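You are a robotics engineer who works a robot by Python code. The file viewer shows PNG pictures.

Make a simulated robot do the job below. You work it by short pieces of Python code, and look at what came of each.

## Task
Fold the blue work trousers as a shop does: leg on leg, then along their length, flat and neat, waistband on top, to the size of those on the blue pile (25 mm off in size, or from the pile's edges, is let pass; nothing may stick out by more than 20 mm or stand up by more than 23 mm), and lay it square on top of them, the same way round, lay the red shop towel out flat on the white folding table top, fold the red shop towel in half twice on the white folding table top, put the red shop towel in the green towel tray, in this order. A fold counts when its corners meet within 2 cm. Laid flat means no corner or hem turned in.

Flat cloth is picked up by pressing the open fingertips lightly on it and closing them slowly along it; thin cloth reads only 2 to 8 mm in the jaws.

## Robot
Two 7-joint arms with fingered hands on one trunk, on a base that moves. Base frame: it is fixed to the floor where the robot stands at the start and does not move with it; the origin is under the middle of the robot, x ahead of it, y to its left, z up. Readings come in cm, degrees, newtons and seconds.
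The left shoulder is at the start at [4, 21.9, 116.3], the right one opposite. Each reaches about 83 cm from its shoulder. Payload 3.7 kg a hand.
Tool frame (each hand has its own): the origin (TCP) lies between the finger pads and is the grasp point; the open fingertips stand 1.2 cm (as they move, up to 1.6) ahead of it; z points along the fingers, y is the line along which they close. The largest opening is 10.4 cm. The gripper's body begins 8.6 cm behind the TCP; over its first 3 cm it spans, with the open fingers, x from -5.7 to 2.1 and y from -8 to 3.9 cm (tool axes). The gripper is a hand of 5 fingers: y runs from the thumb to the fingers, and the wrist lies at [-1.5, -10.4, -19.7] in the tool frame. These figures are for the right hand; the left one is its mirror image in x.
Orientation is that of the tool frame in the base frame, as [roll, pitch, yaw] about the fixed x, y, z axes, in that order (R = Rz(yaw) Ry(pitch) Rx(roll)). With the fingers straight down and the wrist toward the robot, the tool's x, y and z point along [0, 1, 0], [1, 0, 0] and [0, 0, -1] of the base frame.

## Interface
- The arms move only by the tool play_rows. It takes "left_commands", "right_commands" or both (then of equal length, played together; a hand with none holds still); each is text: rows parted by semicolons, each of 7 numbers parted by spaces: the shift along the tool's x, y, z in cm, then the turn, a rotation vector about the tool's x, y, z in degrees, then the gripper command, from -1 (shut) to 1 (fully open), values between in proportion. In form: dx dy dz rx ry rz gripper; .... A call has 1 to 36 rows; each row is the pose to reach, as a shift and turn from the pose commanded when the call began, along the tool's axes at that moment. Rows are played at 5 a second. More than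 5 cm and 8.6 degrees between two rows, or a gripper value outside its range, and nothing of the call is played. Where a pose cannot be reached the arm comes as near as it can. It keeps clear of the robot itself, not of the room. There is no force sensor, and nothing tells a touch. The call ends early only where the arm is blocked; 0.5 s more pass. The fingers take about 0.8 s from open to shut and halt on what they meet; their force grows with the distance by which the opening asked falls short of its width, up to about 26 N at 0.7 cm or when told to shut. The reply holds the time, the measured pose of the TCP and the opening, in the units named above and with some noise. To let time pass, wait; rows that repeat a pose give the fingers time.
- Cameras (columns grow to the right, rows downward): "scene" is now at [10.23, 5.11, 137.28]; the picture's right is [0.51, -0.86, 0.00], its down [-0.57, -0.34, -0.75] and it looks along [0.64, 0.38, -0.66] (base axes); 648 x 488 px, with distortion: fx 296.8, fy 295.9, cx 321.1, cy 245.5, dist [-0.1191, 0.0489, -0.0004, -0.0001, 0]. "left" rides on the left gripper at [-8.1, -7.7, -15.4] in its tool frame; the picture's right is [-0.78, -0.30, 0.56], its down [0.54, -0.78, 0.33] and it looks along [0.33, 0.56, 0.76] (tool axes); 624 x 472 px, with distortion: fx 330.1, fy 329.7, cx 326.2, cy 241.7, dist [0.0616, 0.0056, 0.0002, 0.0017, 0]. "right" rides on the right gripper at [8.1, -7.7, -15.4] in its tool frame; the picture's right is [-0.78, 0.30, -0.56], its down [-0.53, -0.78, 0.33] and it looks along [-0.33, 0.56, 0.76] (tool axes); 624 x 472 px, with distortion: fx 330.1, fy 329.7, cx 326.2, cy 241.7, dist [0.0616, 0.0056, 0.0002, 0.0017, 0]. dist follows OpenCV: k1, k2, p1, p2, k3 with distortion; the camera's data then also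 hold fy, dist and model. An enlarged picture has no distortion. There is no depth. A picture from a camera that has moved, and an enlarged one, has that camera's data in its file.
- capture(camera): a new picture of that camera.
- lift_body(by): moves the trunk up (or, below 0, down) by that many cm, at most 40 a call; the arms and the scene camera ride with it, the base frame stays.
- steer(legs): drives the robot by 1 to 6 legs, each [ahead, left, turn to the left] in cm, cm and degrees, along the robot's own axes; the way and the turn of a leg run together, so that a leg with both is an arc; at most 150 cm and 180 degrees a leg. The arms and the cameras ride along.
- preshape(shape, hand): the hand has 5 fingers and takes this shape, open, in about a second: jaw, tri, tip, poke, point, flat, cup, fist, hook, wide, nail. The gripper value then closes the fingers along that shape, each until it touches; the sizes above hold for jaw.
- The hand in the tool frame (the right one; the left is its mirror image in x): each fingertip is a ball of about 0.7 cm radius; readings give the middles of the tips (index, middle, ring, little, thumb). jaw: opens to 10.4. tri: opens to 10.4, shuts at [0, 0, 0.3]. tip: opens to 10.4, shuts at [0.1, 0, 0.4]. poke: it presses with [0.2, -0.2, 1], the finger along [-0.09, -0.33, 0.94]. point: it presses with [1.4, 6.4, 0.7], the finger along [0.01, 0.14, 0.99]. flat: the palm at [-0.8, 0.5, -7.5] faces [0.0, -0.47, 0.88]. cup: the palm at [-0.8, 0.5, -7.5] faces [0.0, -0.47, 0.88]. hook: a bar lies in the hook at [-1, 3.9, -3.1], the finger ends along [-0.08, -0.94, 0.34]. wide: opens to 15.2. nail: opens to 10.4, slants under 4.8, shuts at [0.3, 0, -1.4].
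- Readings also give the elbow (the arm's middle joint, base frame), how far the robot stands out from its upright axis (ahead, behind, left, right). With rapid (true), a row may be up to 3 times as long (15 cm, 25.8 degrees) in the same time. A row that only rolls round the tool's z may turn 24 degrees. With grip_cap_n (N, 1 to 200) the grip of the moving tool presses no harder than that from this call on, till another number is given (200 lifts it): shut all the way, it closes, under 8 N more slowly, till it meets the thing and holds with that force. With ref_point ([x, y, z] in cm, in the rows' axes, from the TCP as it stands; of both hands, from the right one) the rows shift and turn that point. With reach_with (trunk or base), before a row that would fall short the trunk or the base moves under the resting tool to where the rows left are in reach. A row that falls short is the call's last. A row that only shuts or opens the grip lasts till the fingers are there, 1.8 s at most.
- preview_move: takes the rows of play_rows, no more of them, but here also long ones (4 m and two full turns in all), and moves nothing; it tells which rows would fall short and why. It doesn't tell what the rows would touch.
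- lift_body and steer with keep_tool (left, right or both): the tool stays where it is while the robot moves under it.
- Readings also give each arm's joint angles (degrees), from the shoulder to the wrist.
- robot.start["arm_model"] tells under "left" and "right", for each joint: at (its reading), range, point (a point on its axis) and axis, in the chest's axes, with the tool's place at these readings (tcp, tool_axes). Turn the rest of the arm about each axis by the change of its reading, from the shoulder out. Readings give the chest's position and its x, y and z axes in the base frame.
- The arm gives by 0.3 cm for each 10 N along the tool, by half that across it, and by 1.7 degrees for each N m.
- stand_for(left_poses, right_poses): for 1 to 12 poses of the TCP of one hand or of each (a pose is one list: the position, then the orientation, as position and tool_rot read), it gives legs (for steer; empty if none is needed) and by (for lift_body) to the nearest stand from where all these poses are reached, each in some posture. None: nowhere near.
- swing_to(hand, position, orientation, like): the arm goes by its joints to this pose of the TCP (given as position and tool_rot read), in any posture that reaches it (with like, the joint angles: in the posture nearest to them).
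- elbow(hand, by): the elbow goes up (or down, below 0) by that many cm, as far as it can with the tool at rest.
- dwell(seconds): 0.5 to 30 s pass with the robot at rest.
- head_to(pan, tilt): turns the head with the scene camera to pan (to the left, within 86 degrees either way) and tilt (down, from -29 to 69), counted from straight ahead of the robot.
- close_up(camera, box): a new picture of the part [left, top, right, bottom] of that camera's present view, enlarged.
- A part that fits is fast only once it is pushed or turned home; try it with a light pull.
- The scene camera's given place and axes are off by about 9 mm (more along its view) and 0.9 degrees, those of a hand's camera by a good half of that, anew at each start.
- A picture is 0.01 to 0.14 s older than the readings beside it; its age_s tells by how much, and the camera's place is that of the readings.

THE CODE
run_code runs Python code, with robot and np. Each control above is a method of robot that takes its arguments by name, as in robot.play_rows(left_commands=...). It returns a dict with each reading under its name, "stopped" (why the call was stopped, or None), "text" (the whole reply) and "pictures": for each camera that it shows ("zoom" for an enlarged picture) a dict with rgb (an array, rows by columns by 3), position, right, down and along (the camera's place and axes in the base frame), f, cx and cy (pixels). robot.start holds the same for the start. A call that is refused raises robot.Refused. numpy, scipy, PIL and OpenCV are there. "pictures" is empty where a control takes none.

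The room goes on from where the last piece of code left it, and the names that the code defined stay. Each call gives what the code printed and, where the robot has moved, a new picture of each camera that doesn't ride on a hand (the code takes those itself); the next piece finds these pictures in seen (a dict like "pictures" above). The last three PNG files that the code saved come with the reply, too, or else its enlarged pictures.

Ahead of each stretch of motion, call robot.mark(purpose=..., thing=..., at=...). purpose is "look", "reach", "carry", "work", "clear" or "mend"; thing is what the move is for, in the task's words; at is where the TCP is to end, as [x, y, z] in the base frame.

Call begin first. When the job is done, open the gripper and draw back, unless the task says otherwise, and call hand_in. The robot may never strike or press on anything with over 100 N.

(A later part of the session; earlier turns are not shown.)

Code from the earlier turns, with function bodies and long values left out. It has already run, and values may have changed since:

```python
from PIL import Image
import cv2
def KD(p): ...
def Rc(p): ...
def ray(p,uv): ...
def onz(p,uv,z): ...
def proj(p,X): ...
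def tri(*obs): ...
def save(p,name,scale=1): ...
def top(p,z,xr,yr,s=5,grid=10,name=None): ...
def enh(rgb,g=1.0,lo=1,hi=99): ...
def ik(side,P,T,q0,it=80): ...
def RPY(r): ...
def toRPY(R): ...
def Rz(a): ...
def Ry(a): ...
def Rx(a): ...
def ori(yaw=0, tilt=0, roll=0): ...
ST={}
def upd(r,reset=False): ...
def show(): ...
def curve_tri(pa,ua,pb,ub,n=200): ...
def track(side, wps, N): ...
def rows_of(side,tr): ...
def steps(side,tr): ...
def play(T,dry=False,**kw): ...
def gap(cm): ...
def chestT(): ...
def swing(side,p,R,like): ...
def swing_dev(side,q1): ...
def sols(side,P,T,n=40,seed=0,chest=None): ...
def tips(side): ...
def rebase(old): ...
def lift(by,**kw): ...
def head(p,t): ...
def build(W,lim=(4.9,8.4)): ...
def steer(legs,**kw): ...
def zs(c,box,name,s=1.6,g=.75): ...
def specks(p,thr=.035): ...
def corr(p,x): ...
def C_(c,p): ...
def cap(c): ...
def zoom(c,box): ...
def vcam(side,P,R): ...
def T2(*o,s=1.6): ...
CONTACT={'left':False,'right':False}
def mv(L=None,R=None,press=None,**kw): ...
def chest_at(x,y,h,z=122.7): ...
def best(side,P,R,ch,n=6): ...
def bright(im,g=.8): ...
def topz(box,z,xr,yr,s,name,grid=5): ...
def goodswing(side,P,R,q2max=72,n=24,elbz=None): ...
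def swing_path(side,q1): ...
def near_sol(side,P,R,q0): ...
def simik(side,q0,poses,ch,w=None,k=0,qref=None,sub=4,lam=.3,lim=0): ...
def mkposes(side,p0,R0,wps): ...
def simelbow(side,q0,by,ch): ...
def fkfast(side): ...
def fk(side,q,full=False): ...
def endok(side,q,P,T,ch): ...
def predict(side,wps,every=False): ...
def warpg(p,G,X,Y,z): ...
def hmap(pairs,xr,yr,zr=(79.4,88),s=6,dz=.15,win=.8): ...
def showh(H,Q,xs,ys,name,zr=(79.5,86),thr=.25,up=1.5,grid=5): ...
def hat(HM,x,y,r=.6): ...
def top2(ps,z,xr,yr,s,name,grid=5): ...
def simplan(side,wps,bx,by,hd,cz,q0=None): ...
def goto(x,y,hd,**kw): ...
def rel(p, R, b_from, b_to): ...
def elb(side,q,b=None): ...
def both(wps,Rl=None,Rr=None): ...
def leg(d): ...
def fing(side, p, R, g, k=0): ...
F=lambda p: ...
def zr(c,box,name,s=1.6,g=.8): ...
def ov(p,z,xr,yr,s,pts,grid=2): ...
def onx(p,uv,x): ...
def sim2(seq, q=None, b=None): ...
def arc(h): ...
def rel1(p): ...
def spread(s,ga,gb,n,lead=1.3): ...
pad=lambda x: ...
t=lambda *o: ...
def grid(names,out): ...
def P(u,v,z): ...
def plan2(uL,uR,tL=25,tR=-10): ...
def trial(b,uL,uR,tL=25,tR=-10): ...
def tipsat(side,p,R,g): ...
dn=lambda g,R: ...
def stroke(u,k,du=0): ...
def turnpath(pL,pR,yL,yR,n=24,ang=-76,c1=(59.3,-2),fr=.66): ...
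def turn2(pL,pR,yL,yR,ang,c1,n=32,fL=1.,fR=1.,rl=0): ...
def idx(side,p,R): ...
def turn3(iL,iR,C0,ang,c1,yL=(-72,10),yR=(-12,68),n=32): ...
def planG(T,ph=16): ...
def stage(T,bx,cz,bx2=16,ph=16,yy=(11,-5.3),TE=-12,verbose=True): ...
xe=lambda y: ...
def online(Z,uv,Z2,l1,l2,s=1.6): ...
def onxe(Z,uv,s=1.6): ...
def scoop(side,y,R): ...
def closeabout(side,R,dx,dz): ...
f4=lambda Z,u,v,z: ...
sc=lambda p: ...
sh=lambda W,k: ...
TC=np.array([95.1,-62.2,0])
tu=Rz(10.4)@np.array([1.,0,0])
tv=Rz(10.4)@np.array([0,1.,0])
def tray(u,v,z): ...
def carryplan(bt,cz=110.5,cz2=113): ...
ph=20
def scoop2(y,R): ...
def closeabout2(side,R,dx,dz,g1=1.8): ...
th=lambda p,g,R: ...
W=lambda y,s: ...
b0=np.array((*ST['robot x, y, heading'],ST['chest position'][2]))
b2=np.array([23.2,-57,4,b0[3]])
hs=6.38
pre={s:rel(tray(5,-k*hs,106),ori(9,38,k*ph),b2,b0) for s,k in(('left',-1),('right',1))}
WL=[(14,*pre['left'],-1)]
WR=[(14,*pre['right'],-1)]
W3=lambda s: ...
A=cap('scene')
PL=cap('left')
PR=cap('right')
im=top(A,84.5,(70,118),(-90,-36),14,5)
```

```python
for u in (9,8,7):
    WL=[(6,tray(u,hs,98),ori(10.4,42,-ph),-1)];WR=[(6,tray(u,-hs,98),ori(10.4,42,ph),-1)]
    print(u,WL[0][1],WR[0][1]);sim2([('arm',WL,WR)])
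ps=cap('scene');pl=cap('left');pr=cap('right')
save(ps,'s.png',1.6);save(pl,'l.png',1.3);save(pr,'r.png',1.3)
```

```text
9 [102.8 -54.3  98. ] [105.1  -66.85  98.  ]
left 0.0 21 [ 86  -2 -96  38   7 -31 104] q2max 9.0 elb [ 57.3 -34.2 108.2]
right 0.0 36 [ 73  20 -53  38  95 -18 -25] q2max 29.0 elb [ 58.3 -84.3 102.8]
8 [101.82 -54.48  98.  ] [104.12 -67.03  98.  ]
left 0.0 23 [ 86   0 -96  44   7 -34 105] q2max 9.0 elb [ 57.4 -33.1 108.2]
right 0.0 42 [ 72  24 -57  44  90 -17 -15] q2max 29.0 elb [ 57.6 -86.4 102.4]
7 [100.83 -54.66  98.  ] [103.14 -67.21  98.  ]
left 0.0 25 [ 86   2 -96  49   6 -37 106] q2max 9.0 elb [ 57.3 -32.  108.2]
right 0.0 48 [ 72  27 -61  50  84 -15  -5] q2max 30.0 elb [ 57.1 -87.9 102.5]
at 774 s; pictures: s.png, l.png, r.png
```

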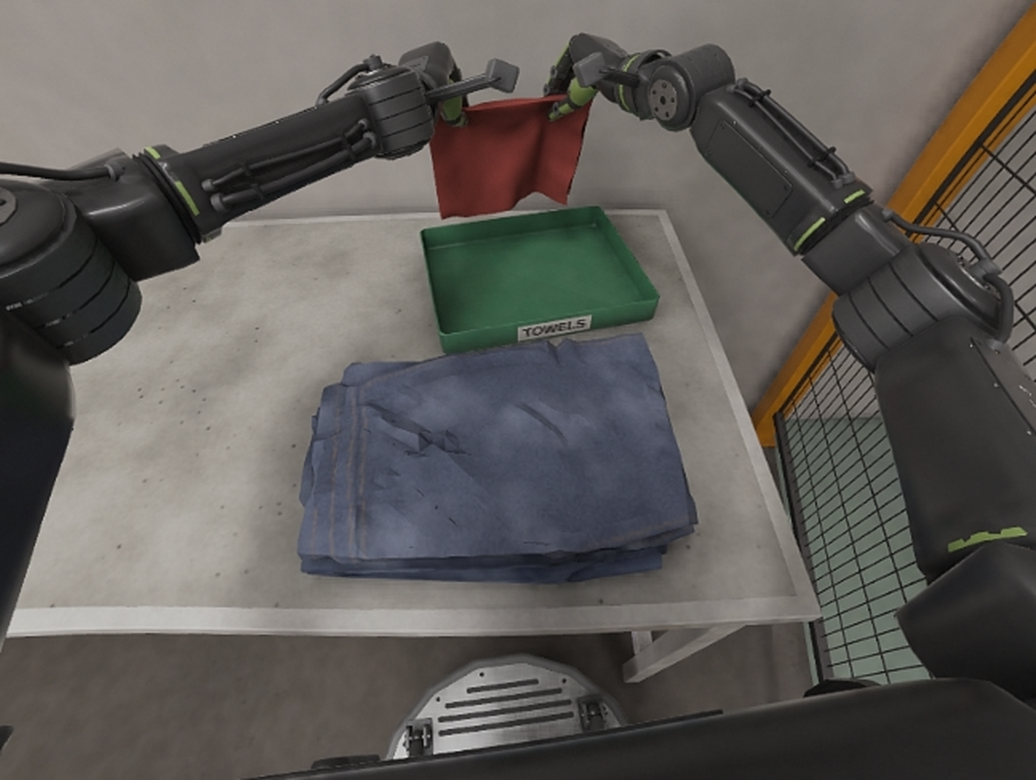

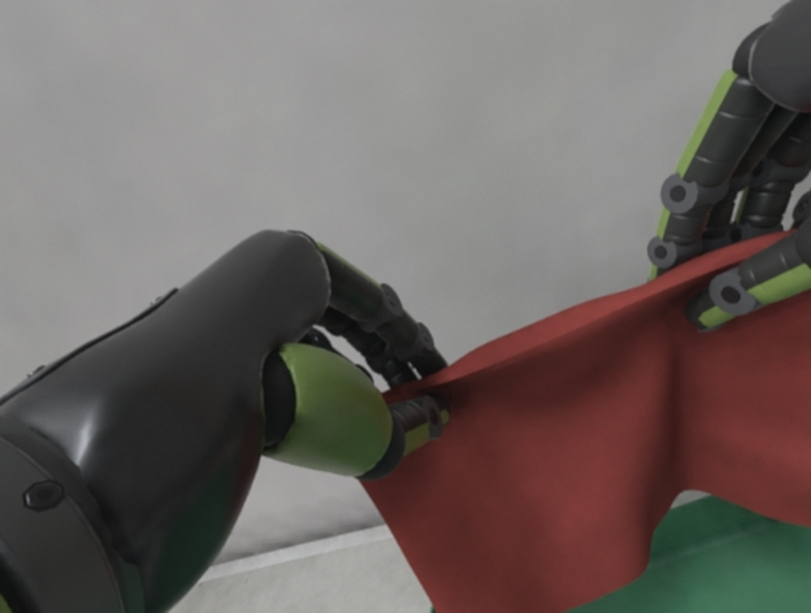

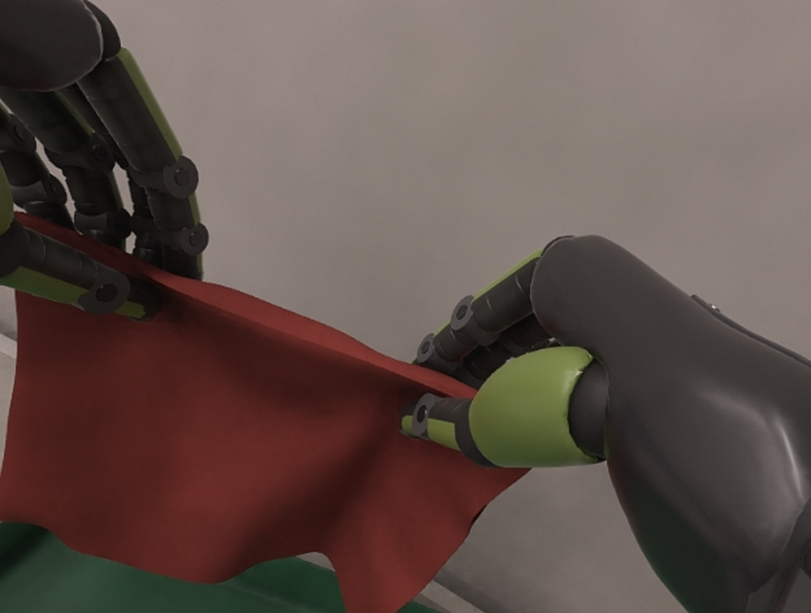

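```python
robot.mark(purpose='carry',thing='folded red shop towel into the green towel tray',at=[round(x,1) for x in tray(-5.5,0,83)])
WL=[(7,tray(8,hs,98),ori(10.4,42,-ph),-1)];WR=[(7,tray(8,-hs,98),ori(10.4,42,ph),-1)]
mv(WL,WR,grip_cap_n=6);show()
ps=cap('scene');pl=cap('left');pr=cap('right')
z=zr('scene',[255,50,420,225],'s.png',1.6);save(pl,'l.png',1.3);save(pr,'r.png',1.3)
```

```text
left [101.78, -54.57, 98.19] [136.2, 14.7, 86.9] gap 0.66 q [86.9, -0.4, -97.1, 43.5, 8.0, -34.3, 104.9] elb [56.97, -32.99, 108.4] cmd [101.82 -54.48  98.  ]
right [104.19, -67.08, 97.86] [136.5, -14.7, 113.8] gap 0.04 q [72.9, 23.5, -55.9, 44.1, 88.3, -17.5, -14.1] elb [57.35, -85.61, 102.59] cmd [104.12 -67.03  98.  ]
t 776.1 base [22.8, -54.95, 3.6] chest [23.07, -55.05, 110.27] stopped None
at 776 s; pictures: scene, s.png, l.png, r.png
```

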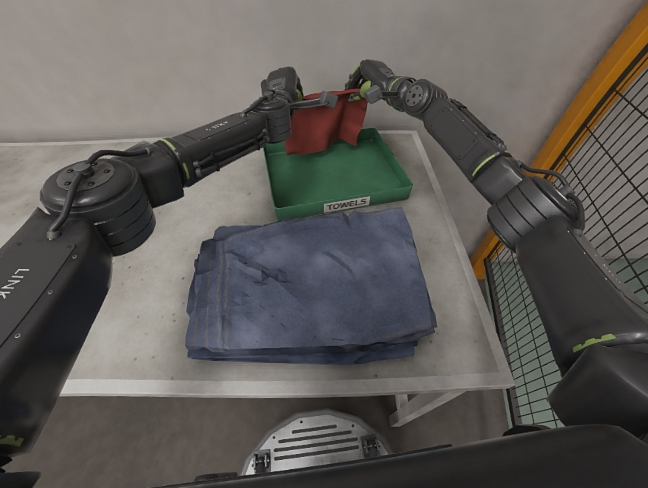

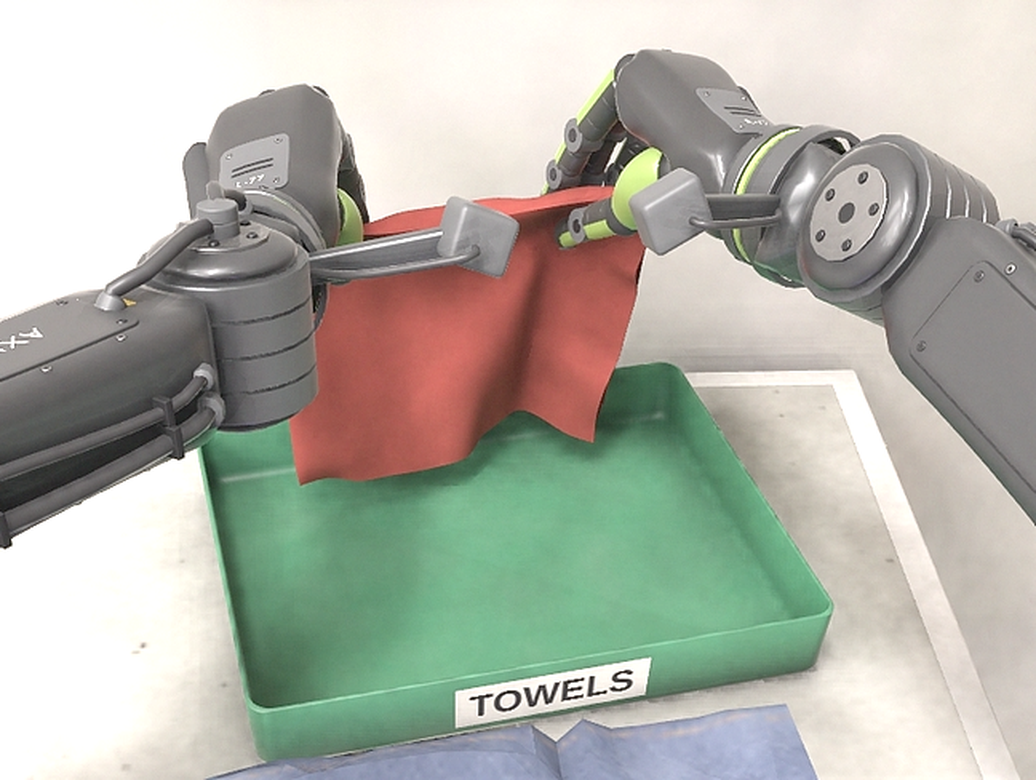

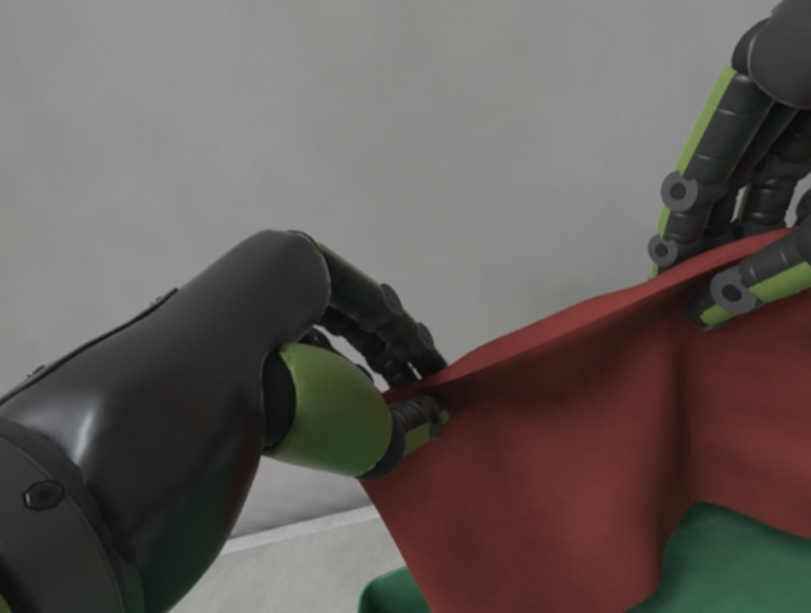

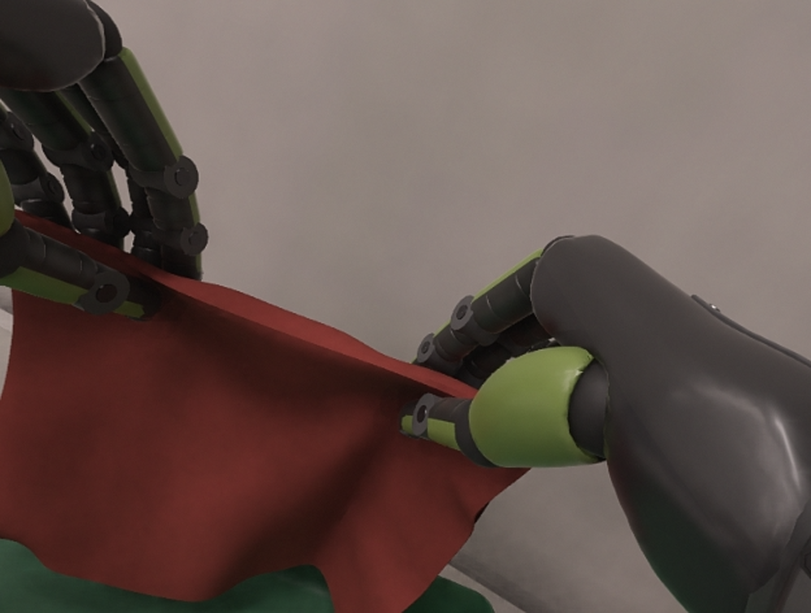

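```python
def uv(p): d=np.array(p)-TC; return np.round([d@tu,d@tv,p[2]],1)
w=t((z,(522/1.6,409/1.6)),(pl,(695/1.3,503/1.3)),(pr,(313/1.3,566/1.3)));print(w)
for px in [(301,485),(465,461),(522,409),(593,441)]:
    print(px,[uv(onz(z,(px[0]/1.6,px[1]/1.6),zz)) for zz in (82.3,83.3)])
```

```text
(array([107.82, -65.15,  83.26]), [0.24, 0.16, 0.08])
(301, 485) [array([ 8.6, 10.2, 82.3]), array([ 7.1, 10.4, 83.3])]
(465, 461) [array([ 8.5, -0.6, 82.3]), array([ 7. , -0.3, 83.3])]
(522, 409) [array([13.3, -5.9, 82.3]), array([11.8, -5.4, 83.3])]
(593, 441) [array([ 8.5, -9.4, 82.3]), array([ 7.1, -8.8, 83.3])]
at 776 s; pictures: none, as the robot has not moved
```

```python
def WW(lst):
    return ([(n,tray(u,hs,zz),ori(10.4,tl,-ph),g) for n,u,zz,tl,g in lst],[(n,tray(u,-hs,zz),ori(10.4,tl,ph),g) for n,u,zz,tl,g in lst])
WL,WR=WW([(2,8,96.2,42,-1),(4,6,95.2,42,-1),(7,2.8,93.8,42,-1)])
mv(WL,WR,grip_cap_n=6);show()
ps=cap('scene');pl=cap('left');pr=cap('right')
z=zr('scene',[255,60,420,225],'s.png',1.6);save(pl,'l.png',1.3);save(pr,'r.png',1.3)
```

```text
left [96.74, -55.47, 93.81] [136.3, 14.7, 86.2] gap 0.66 q [81.6, 6.6, -95.6, 62.2, -1.5, -46.0, 109.9] elb [56.21, -29.33, 105.59] cmd [ 96.7  -55.42  93.8 ]
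right [99.01, -67.88, 93.87] [135.8, -15.0, 114.5] gap 0.04 q [62.7, 34.0, -56.7, 65.0, 61.3, -13.3, 16.1] elb [53.75, -91.14, 98.58] cmd [ 99.01 -67.97  93.8 ]
t 778.7 base [22.8, -54.94, 3.6] chest [23.07, -55.01, 110.27] stopped None
at 779 s; pictures: scene, s.png, l.png, r.png
```

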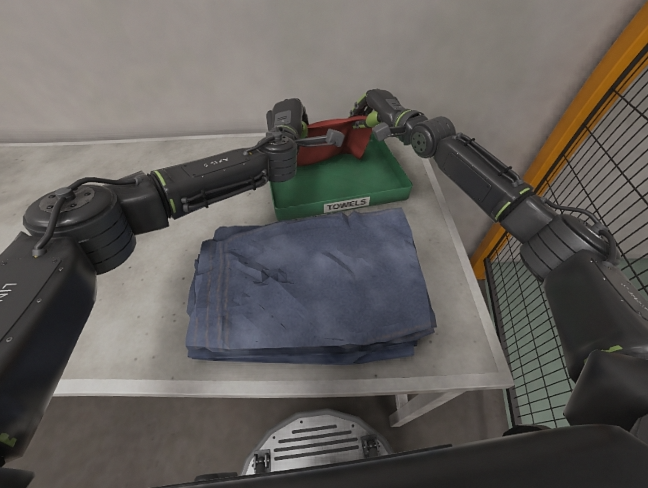

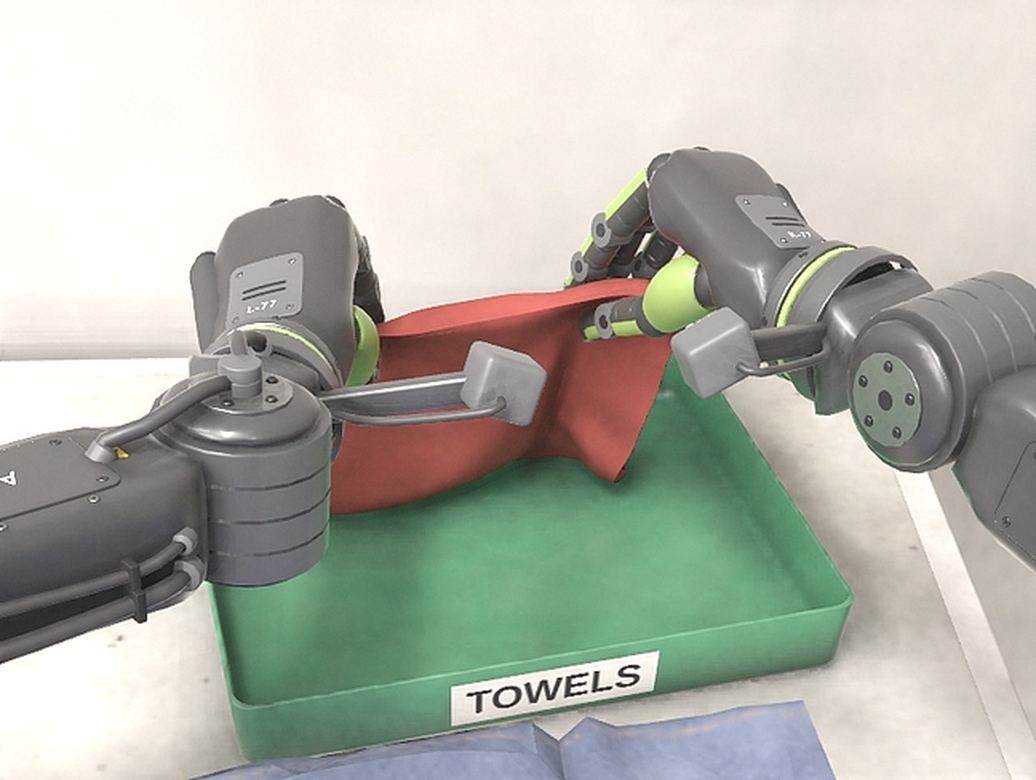

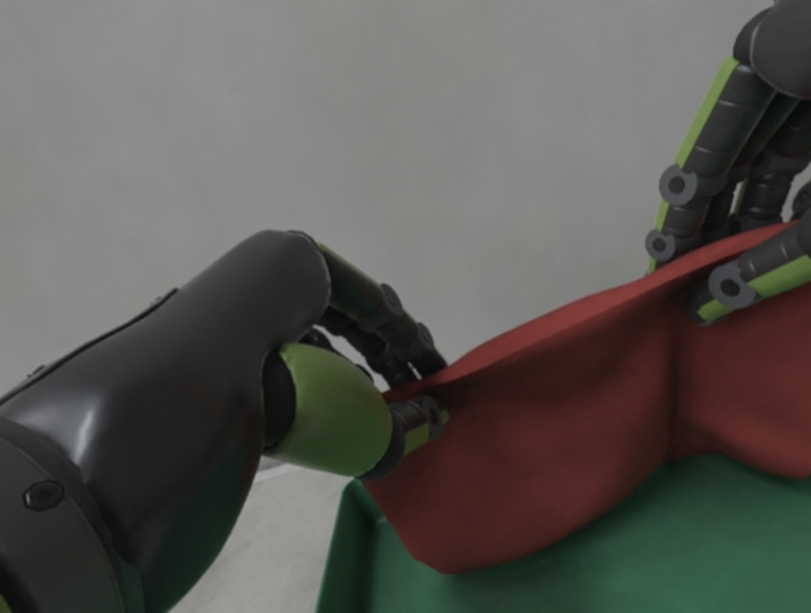

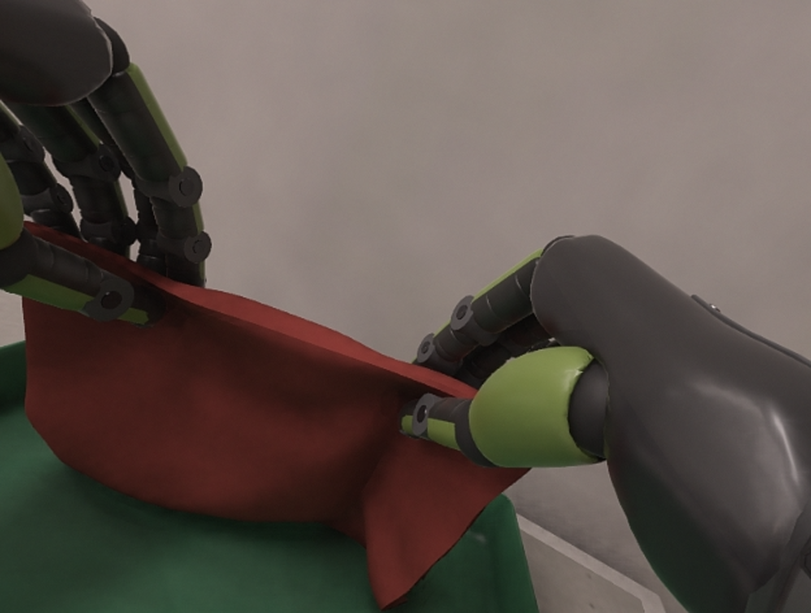

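```python
z1=zr('scene',[325,115,385,170],'a.png',1.5)
z2=zr('right',[230,340,430,472],'b.png',1.5)
print(t((z,(613/1.6,483/1.6)),(pr,(383/1.3,608/1.3))))
for px in [(613,483),(580,460),(522,459),(345,513)]:
    print(px,[uv(onz(z,(px[0]/1.6,px[1]/1.6),zz)) for zz in (80.4,81.4)])
```

```text
(array([101.74, -70.51,  80.22]), [0.08, 0.08])
(613, 483) [array([ 4.7, -9.3, 80.4]), array([ 3.4, -8.8, 81.4])]
(580, 460) [array([ 7.5, -8.1, 80.4]), array([ 6.1, -7.6, 81.4])]
(522, 459) [array([ 8.5, -4.6, 80.4]), array([ 7.1, -4.1, 81.4])]
(345, 513) [array([ 5.9,  7.3, 80.4]), array([ 4.6,  7.5, 81.4])]
at 779 s; pictures: a.png, b.png
```

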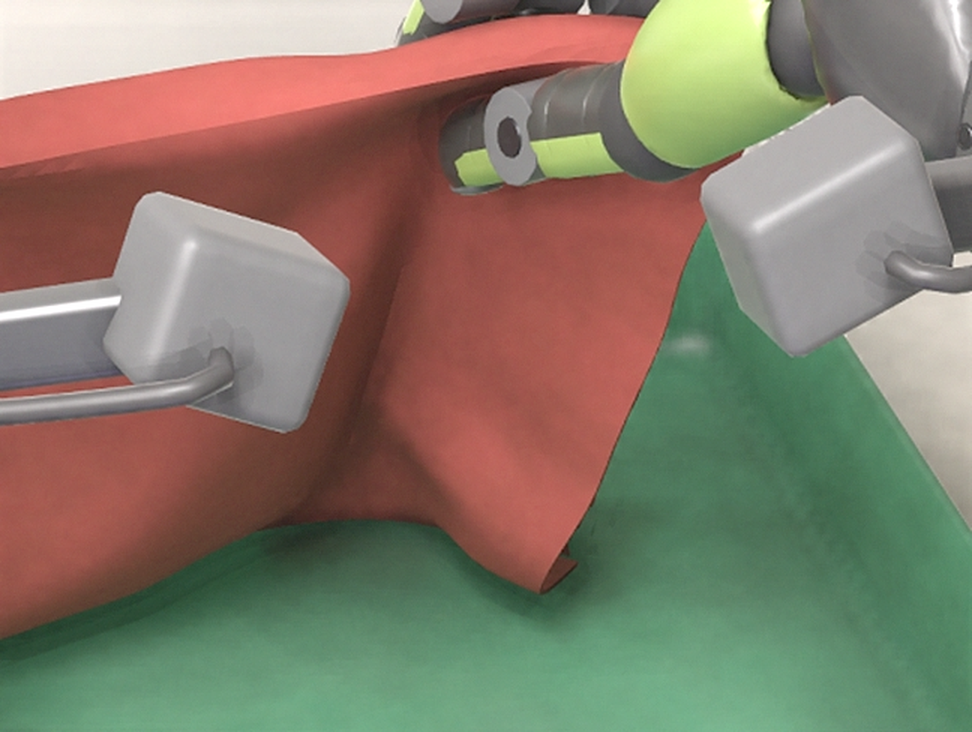

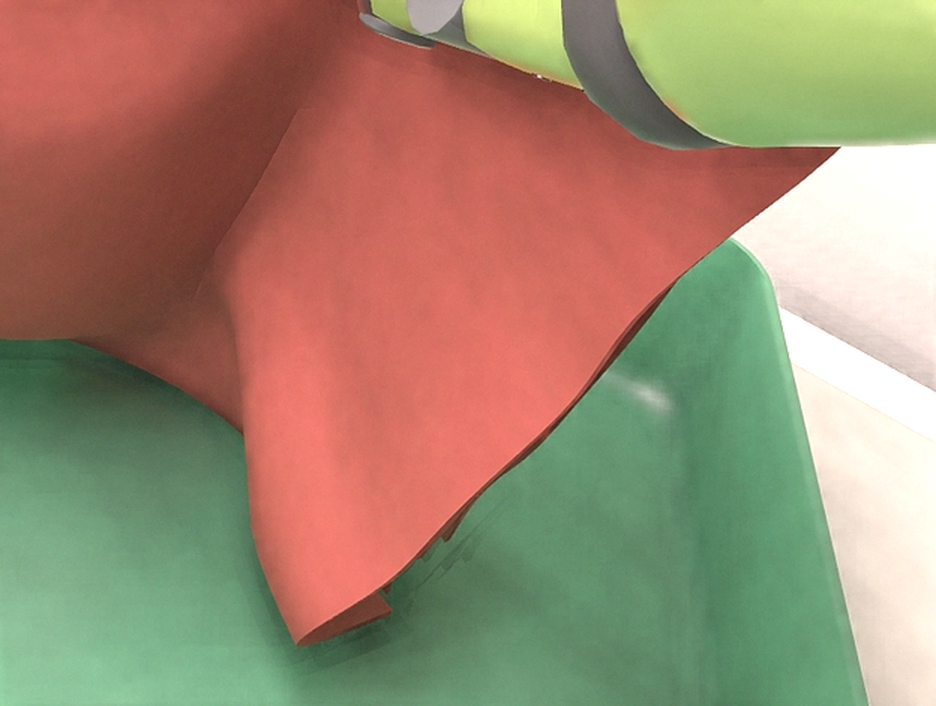

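```python
WL,WR=WW([(3,-0.6,91.6,37,-1),(6,-3.7,88.6,29,-1),(9,-6,85.6,21,-1),(12,-7,83.2,15,-1)])
sim2([('arm',WL,WR)])
mv(WL,WR,grip_cap_n=6);show()
ps=cap('scene');pl=cap('left');pr=cap('right')
z=zr('scene',[255,90,420,235],'s.png',1.6);save(pl,'l.png',1.3);save(pr,'r.png',1.3)
```

```text
left 0.0 30 [ 78  11 -96  76  26 -54 101] q2max 11.0 elb [ 56.1 -27.  103.7]
right 0.0 57 [ 54  40 -55  79  58 -39  28] q2max 41.0 elb [ 50.8 -94.6  96.3]
left [87.07, -57.22, 83.05] [164.0, 19.0, 95.4] gap 0.66 q [78.8, 9.8, -96.4, 74.8, 26.2, -54.6, 101.4] elb [55.99, -27.14, 103.96] cmd [ 87.06 -57.19  83.2 ]
right [89.31, -69.88, 83.22] [164.3, -19.1, 105.7] gap 0.04 q [54.8, 40.8, -54.2, 79.0, 58.8, -39.8, 27.9] elb [50.7, -94.52, 96.65] cmd [ 89.37 -69.74  83.2 ]
t 782.1 base [22.8, -54.95, 3.6] chest [22.97, -55.0, 110.14] stopped None
at 782 s; pictures: scene, s.png, l.png, r.png
```

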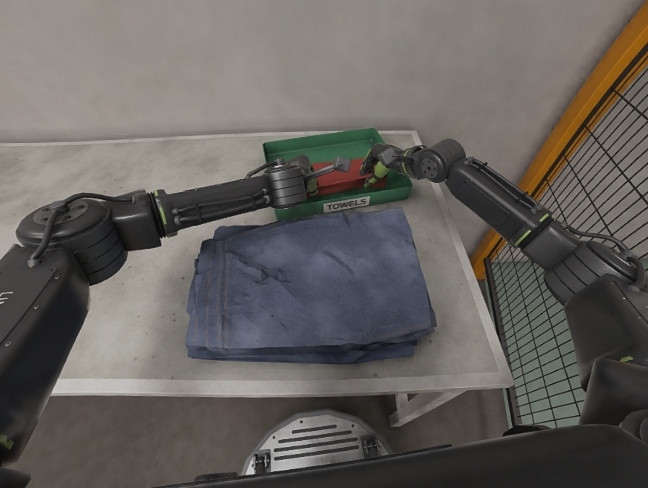

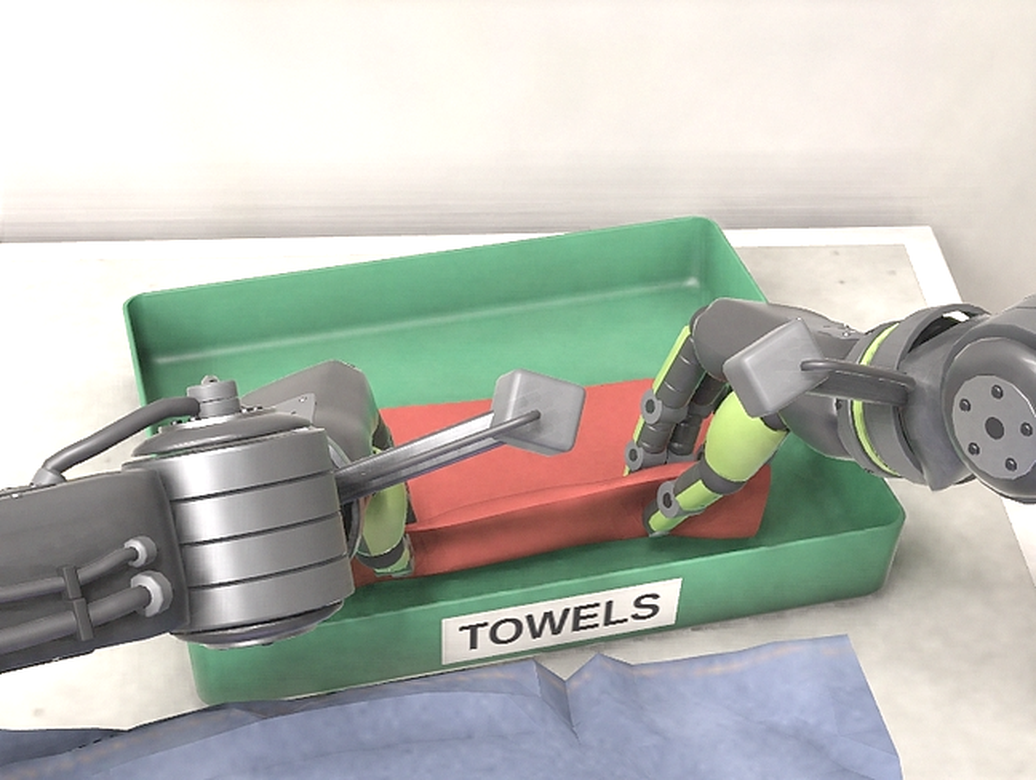

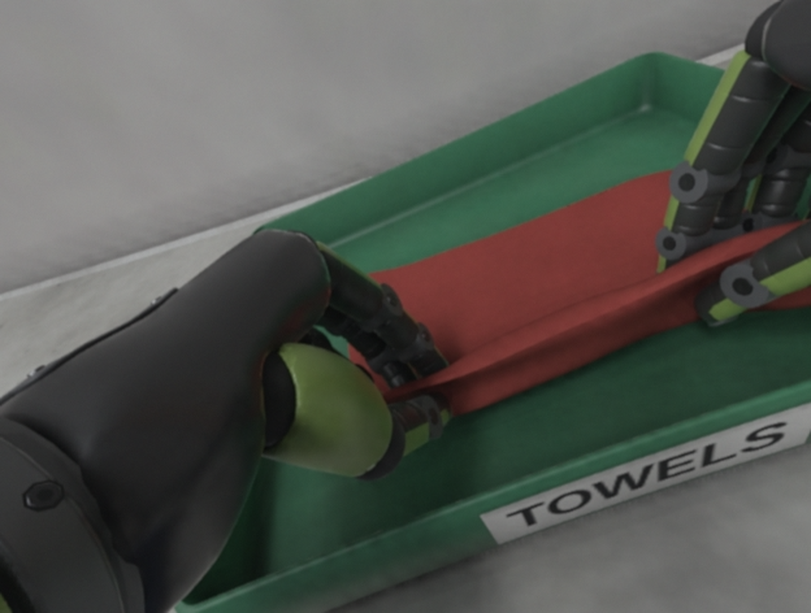

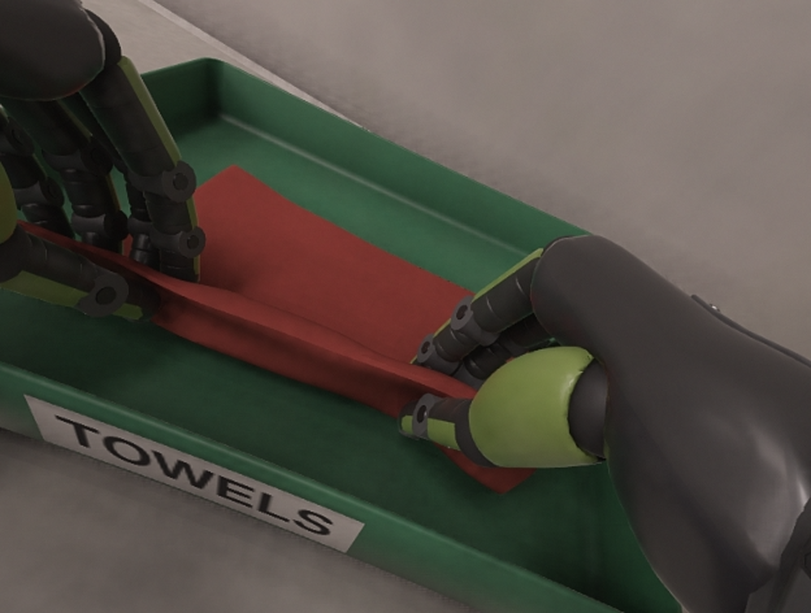

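```python
for px in [(381,407),(652,379),(755,536),(415,575)]:
    print(px,[uv(onz(z,(px[0]/1.6,px[1]/1.6),zz)) for zz in (80.6,81.4)])
print('FL',uv(onz(pr,(235/1.3,166/1.3),80.7)),'FR',uv(onz(pl,(660/1.3,173/1.3),80.7)))
print(tips('left'),tips('right'))
```

```text
(381, 407) [array([ 5.9,  4. , 80.6]), array([ 4.8,  4.2, 81.4])]
(652, 379) [array([  4.6, -10.6,  80.6]), array([  3.6, -10.2,  81.4])]
(755, 536) [array([ -8.6, -11.4,  80.6]), array([ -9.4, -10.9,  81.4])]
(415, 575) [array([-7.2,  5.2, 80.6]), array([-8.1,  5.4, 81.4])]
FL [ 7.1 10.5 80.7] FR [  3.9 -11.5  80.7]
[[ 88.03 -57.77  83.09]
 [ 87.9  -56.08  82.67]
 [ 87.29 -54.52  82.11]
 [ 86.89 -52.78  82.89]
 [ 86.26 -57.43  82.67]] [[ 89.94 -68.86  83.19]
 [ 90.13 -70.57  82.42]
 [ 89.96 -72.36  82.26]
 [ 90.26 -74.28  82.96]
 [ 88.41 -69.9   82.58]]
at 782 s; pictures: none, as the robot has not moved
```

```python
robot.mark(purpose='clear',thing='red shop towel in the green towel tray',at=[round(x,1) for x in tray(-8.5,11,97)])
g=gap(3.2)
lst=[(1,-7,83.2,15,gap(1.2),hs),(3,-7,83.2,15,g,hs),(5,-7.9,85.6,15,g,hs),(8,-8.5,90.5,15,g,hs+1),(11,-8.5,97,15,g,hs+4.5)]
WL=[(n,tray(u,v,zz),ori(10.4,tl,-ph),g_) for n,u,zz,tl,g_,v in lst];WR=[(n,tray(u,-v,zz),ori(10.4,tl,ph),g_) for n,u,zz,tl,g_,v in lst]
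sim2([('arm',WL,WR)])
mv(WL,WR,grip_cap_n=200);show()
ps=cap('scene');pl=cap('left');pr=cap('right')
z=zr('scene',[255,90,420,235],'s.png',1.6);save(pl,'l.png',1.3);save(pr,'r.png',1.3)
```

```text
left 0.0 34 [ 92  21 -90  91  42 -64  93] q2max 21.0 elb [ 55.3 -21.7 111.4]
right 0.0 57 [ 66  48 -49  84  70 -55  25] q2max 48.0 elb [ 50.8 -98.  102.2]
left [84.93, -53.09, 97.02] [164.1, 19.4, 95.0] gap 2.96 q [91.5, 20.5, -89.6, 90.4, 41.2, -63.9, 92.9] elb [55.15, -21.43, 111.27] cmd [ 84.78 -53.03  97.  ]
right [88.71, -74.28, 97.01] [163.9, -19.6, 105.8] gap 3.09 q [66.2, 47.9, -49.7, 84.1, 69.8, -53.8, 25.1] elb [50.27, -97.62, 102.76] cmd [ 88.7  -74.44  97.  ]
t 786.3 base [22.8, -54.94, 3.6] chest [22.98, -55.07, 110.44] stopped None
at 786 s; pictures: scene, s.png, l.png, r.png
```

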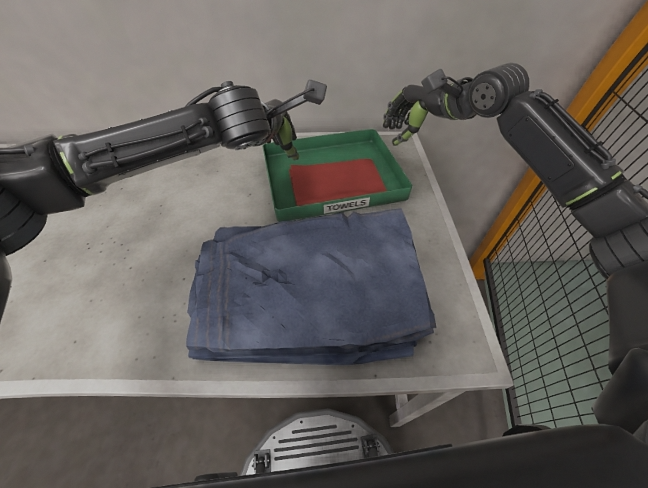

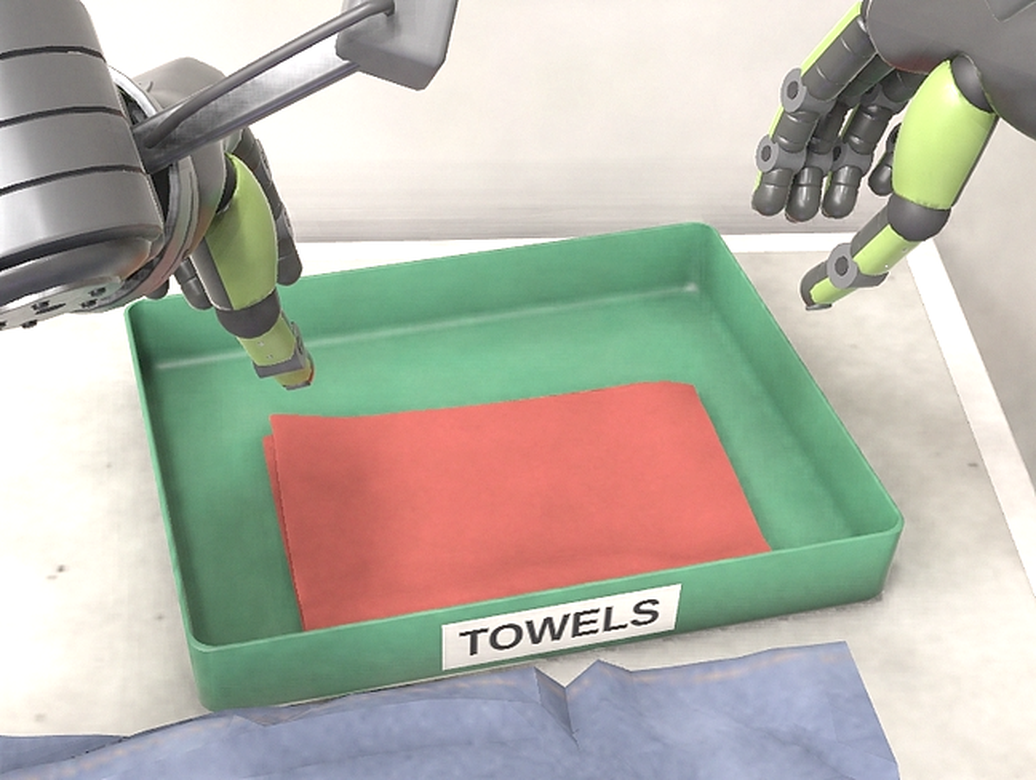

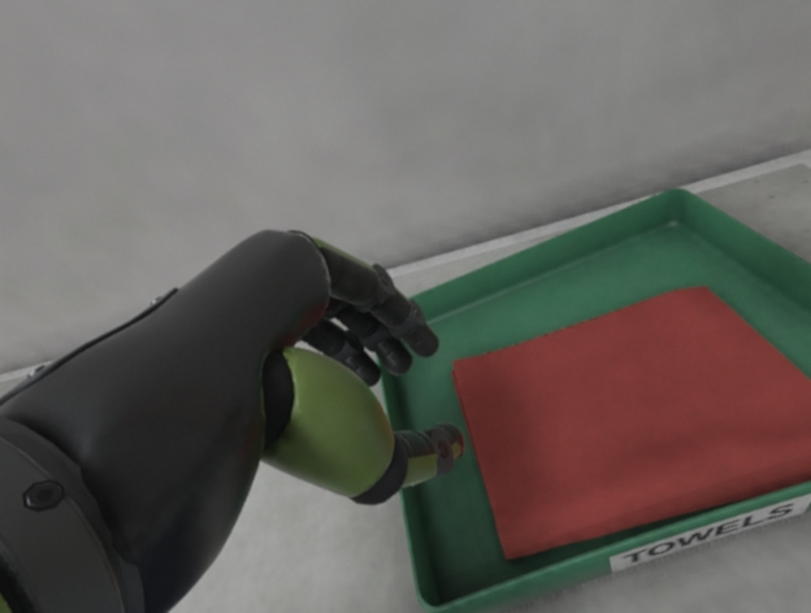

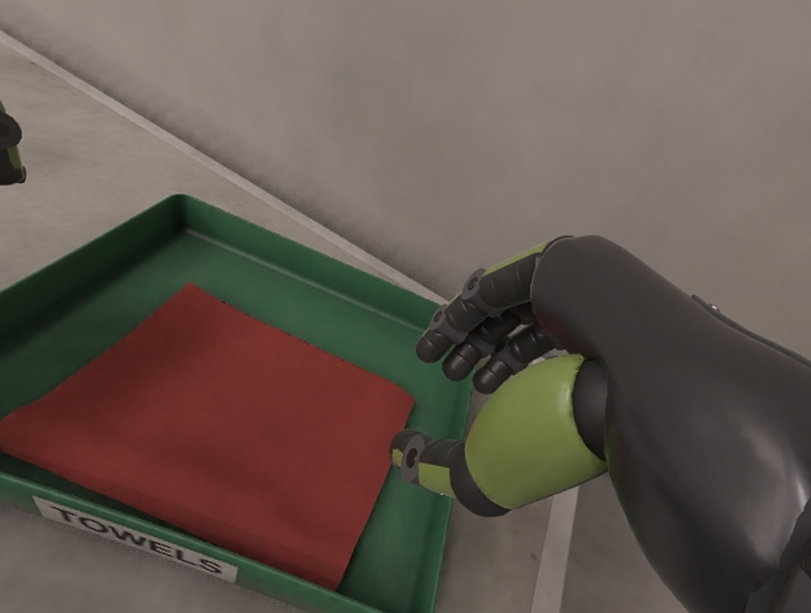

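```python
za=zr('left',[320,255,390,310],'a.png',1.5)
zb=zr('right',[275,275,345,335],'b.png',1.5)
zc=zr('scene',[280,155,310,180],'c.png',1.5)
for px in [(272,414),(264,436),(693,386),(660,381)]:
    print(px,uv(onz(z,(px[0]/1.6,px[1]/1.6),80.8)))
```

```text
(272, 414) [ 6.9  9.7 80.8]
(264, 436) [ 5.2 10.4 80.8]
(693, 386) [  3.7 -12.6  80.8]
(660, 381) [  4.5 -11.   80.8]
at 786 s; pictures: a.png, b.png, c.png
```

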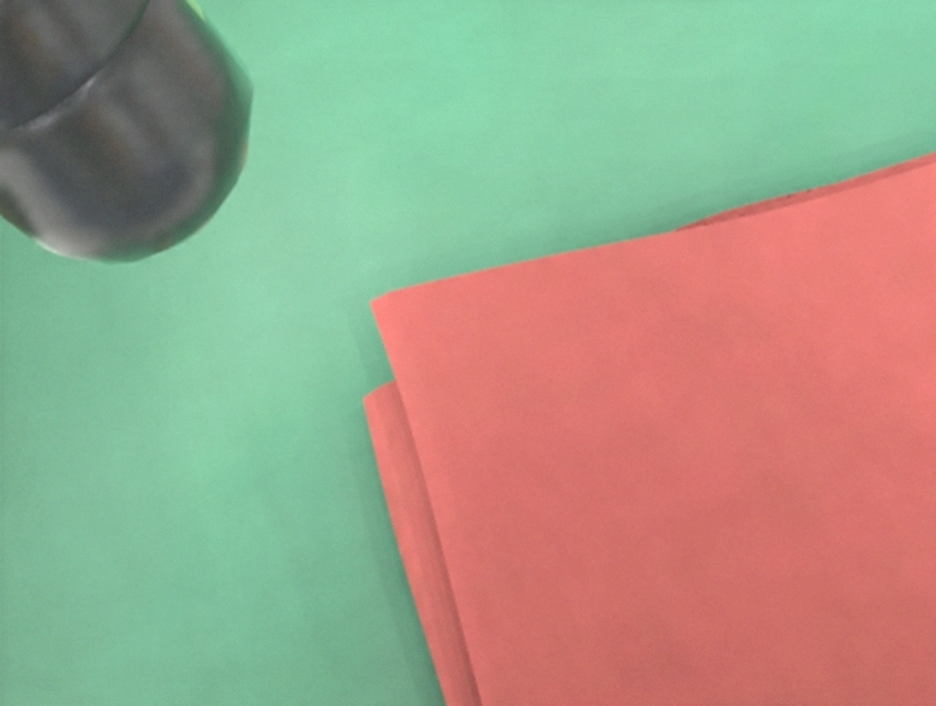

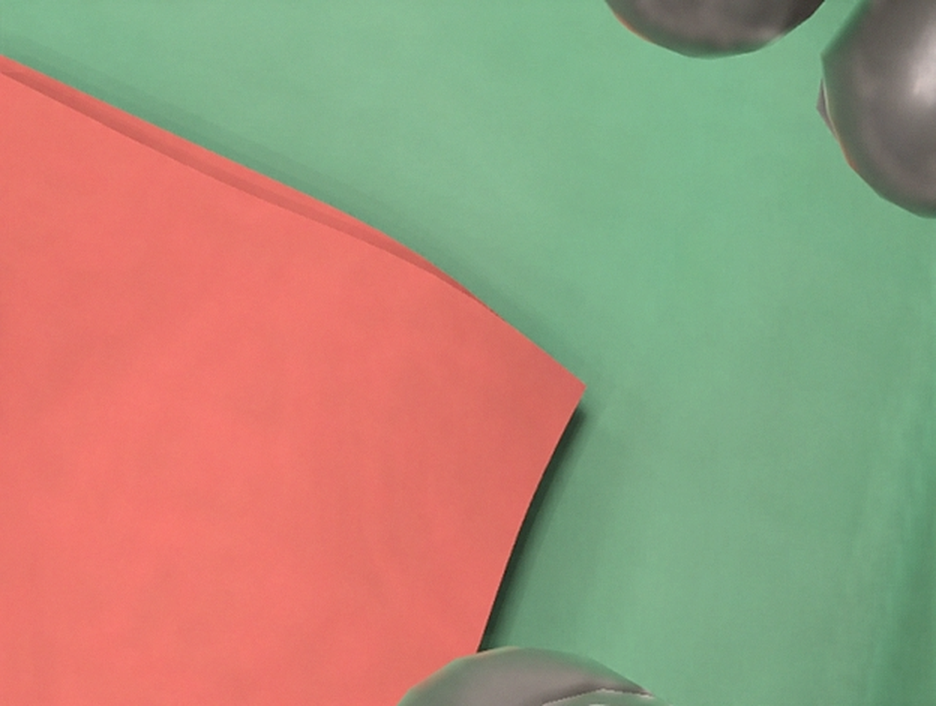

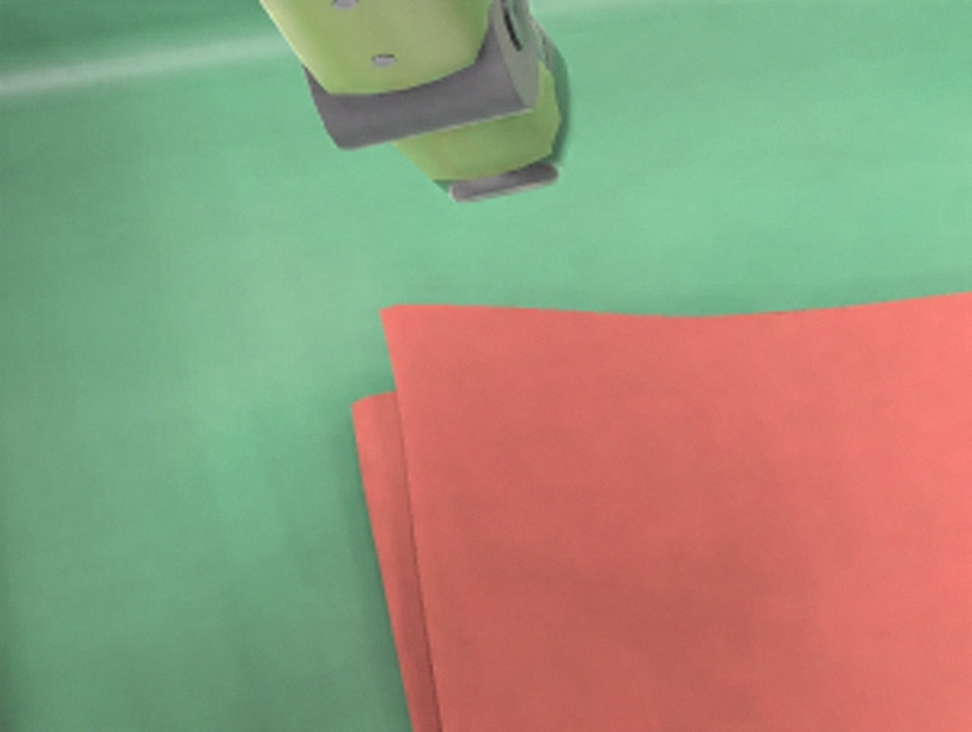

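```python
A=t((za,(374/1.5,300/1.5)),(zc,(382/1.5,310/1.5)));B=t((za,(365/1.5,398/1.5)),(zc,(352/1.5,404/1.5)))
print(A,B,uv(A[0]),uv(B[0]),np.linalg.norm(A[0]-B[0]))
zd=zr('scene',[360,150,395,178],'a.png',1.5)
ze=zr('left',[500,200,580,270],'b.png',1.5)
zf=zr('right',[245,290,335,462],'c.png',1.8)
```

```text
(array([ 99.14, -51.46,  81.4 ]), [0.08, 0.08]) (array([ 99.15, -50.97,  80.02]), [0.08, 0.08]) [ 5.9  9.8 81.4] [ 6.  10.3 80. ] 1.4644452874723688
at 786 s; pictures: a.png, b.png, c.png
```

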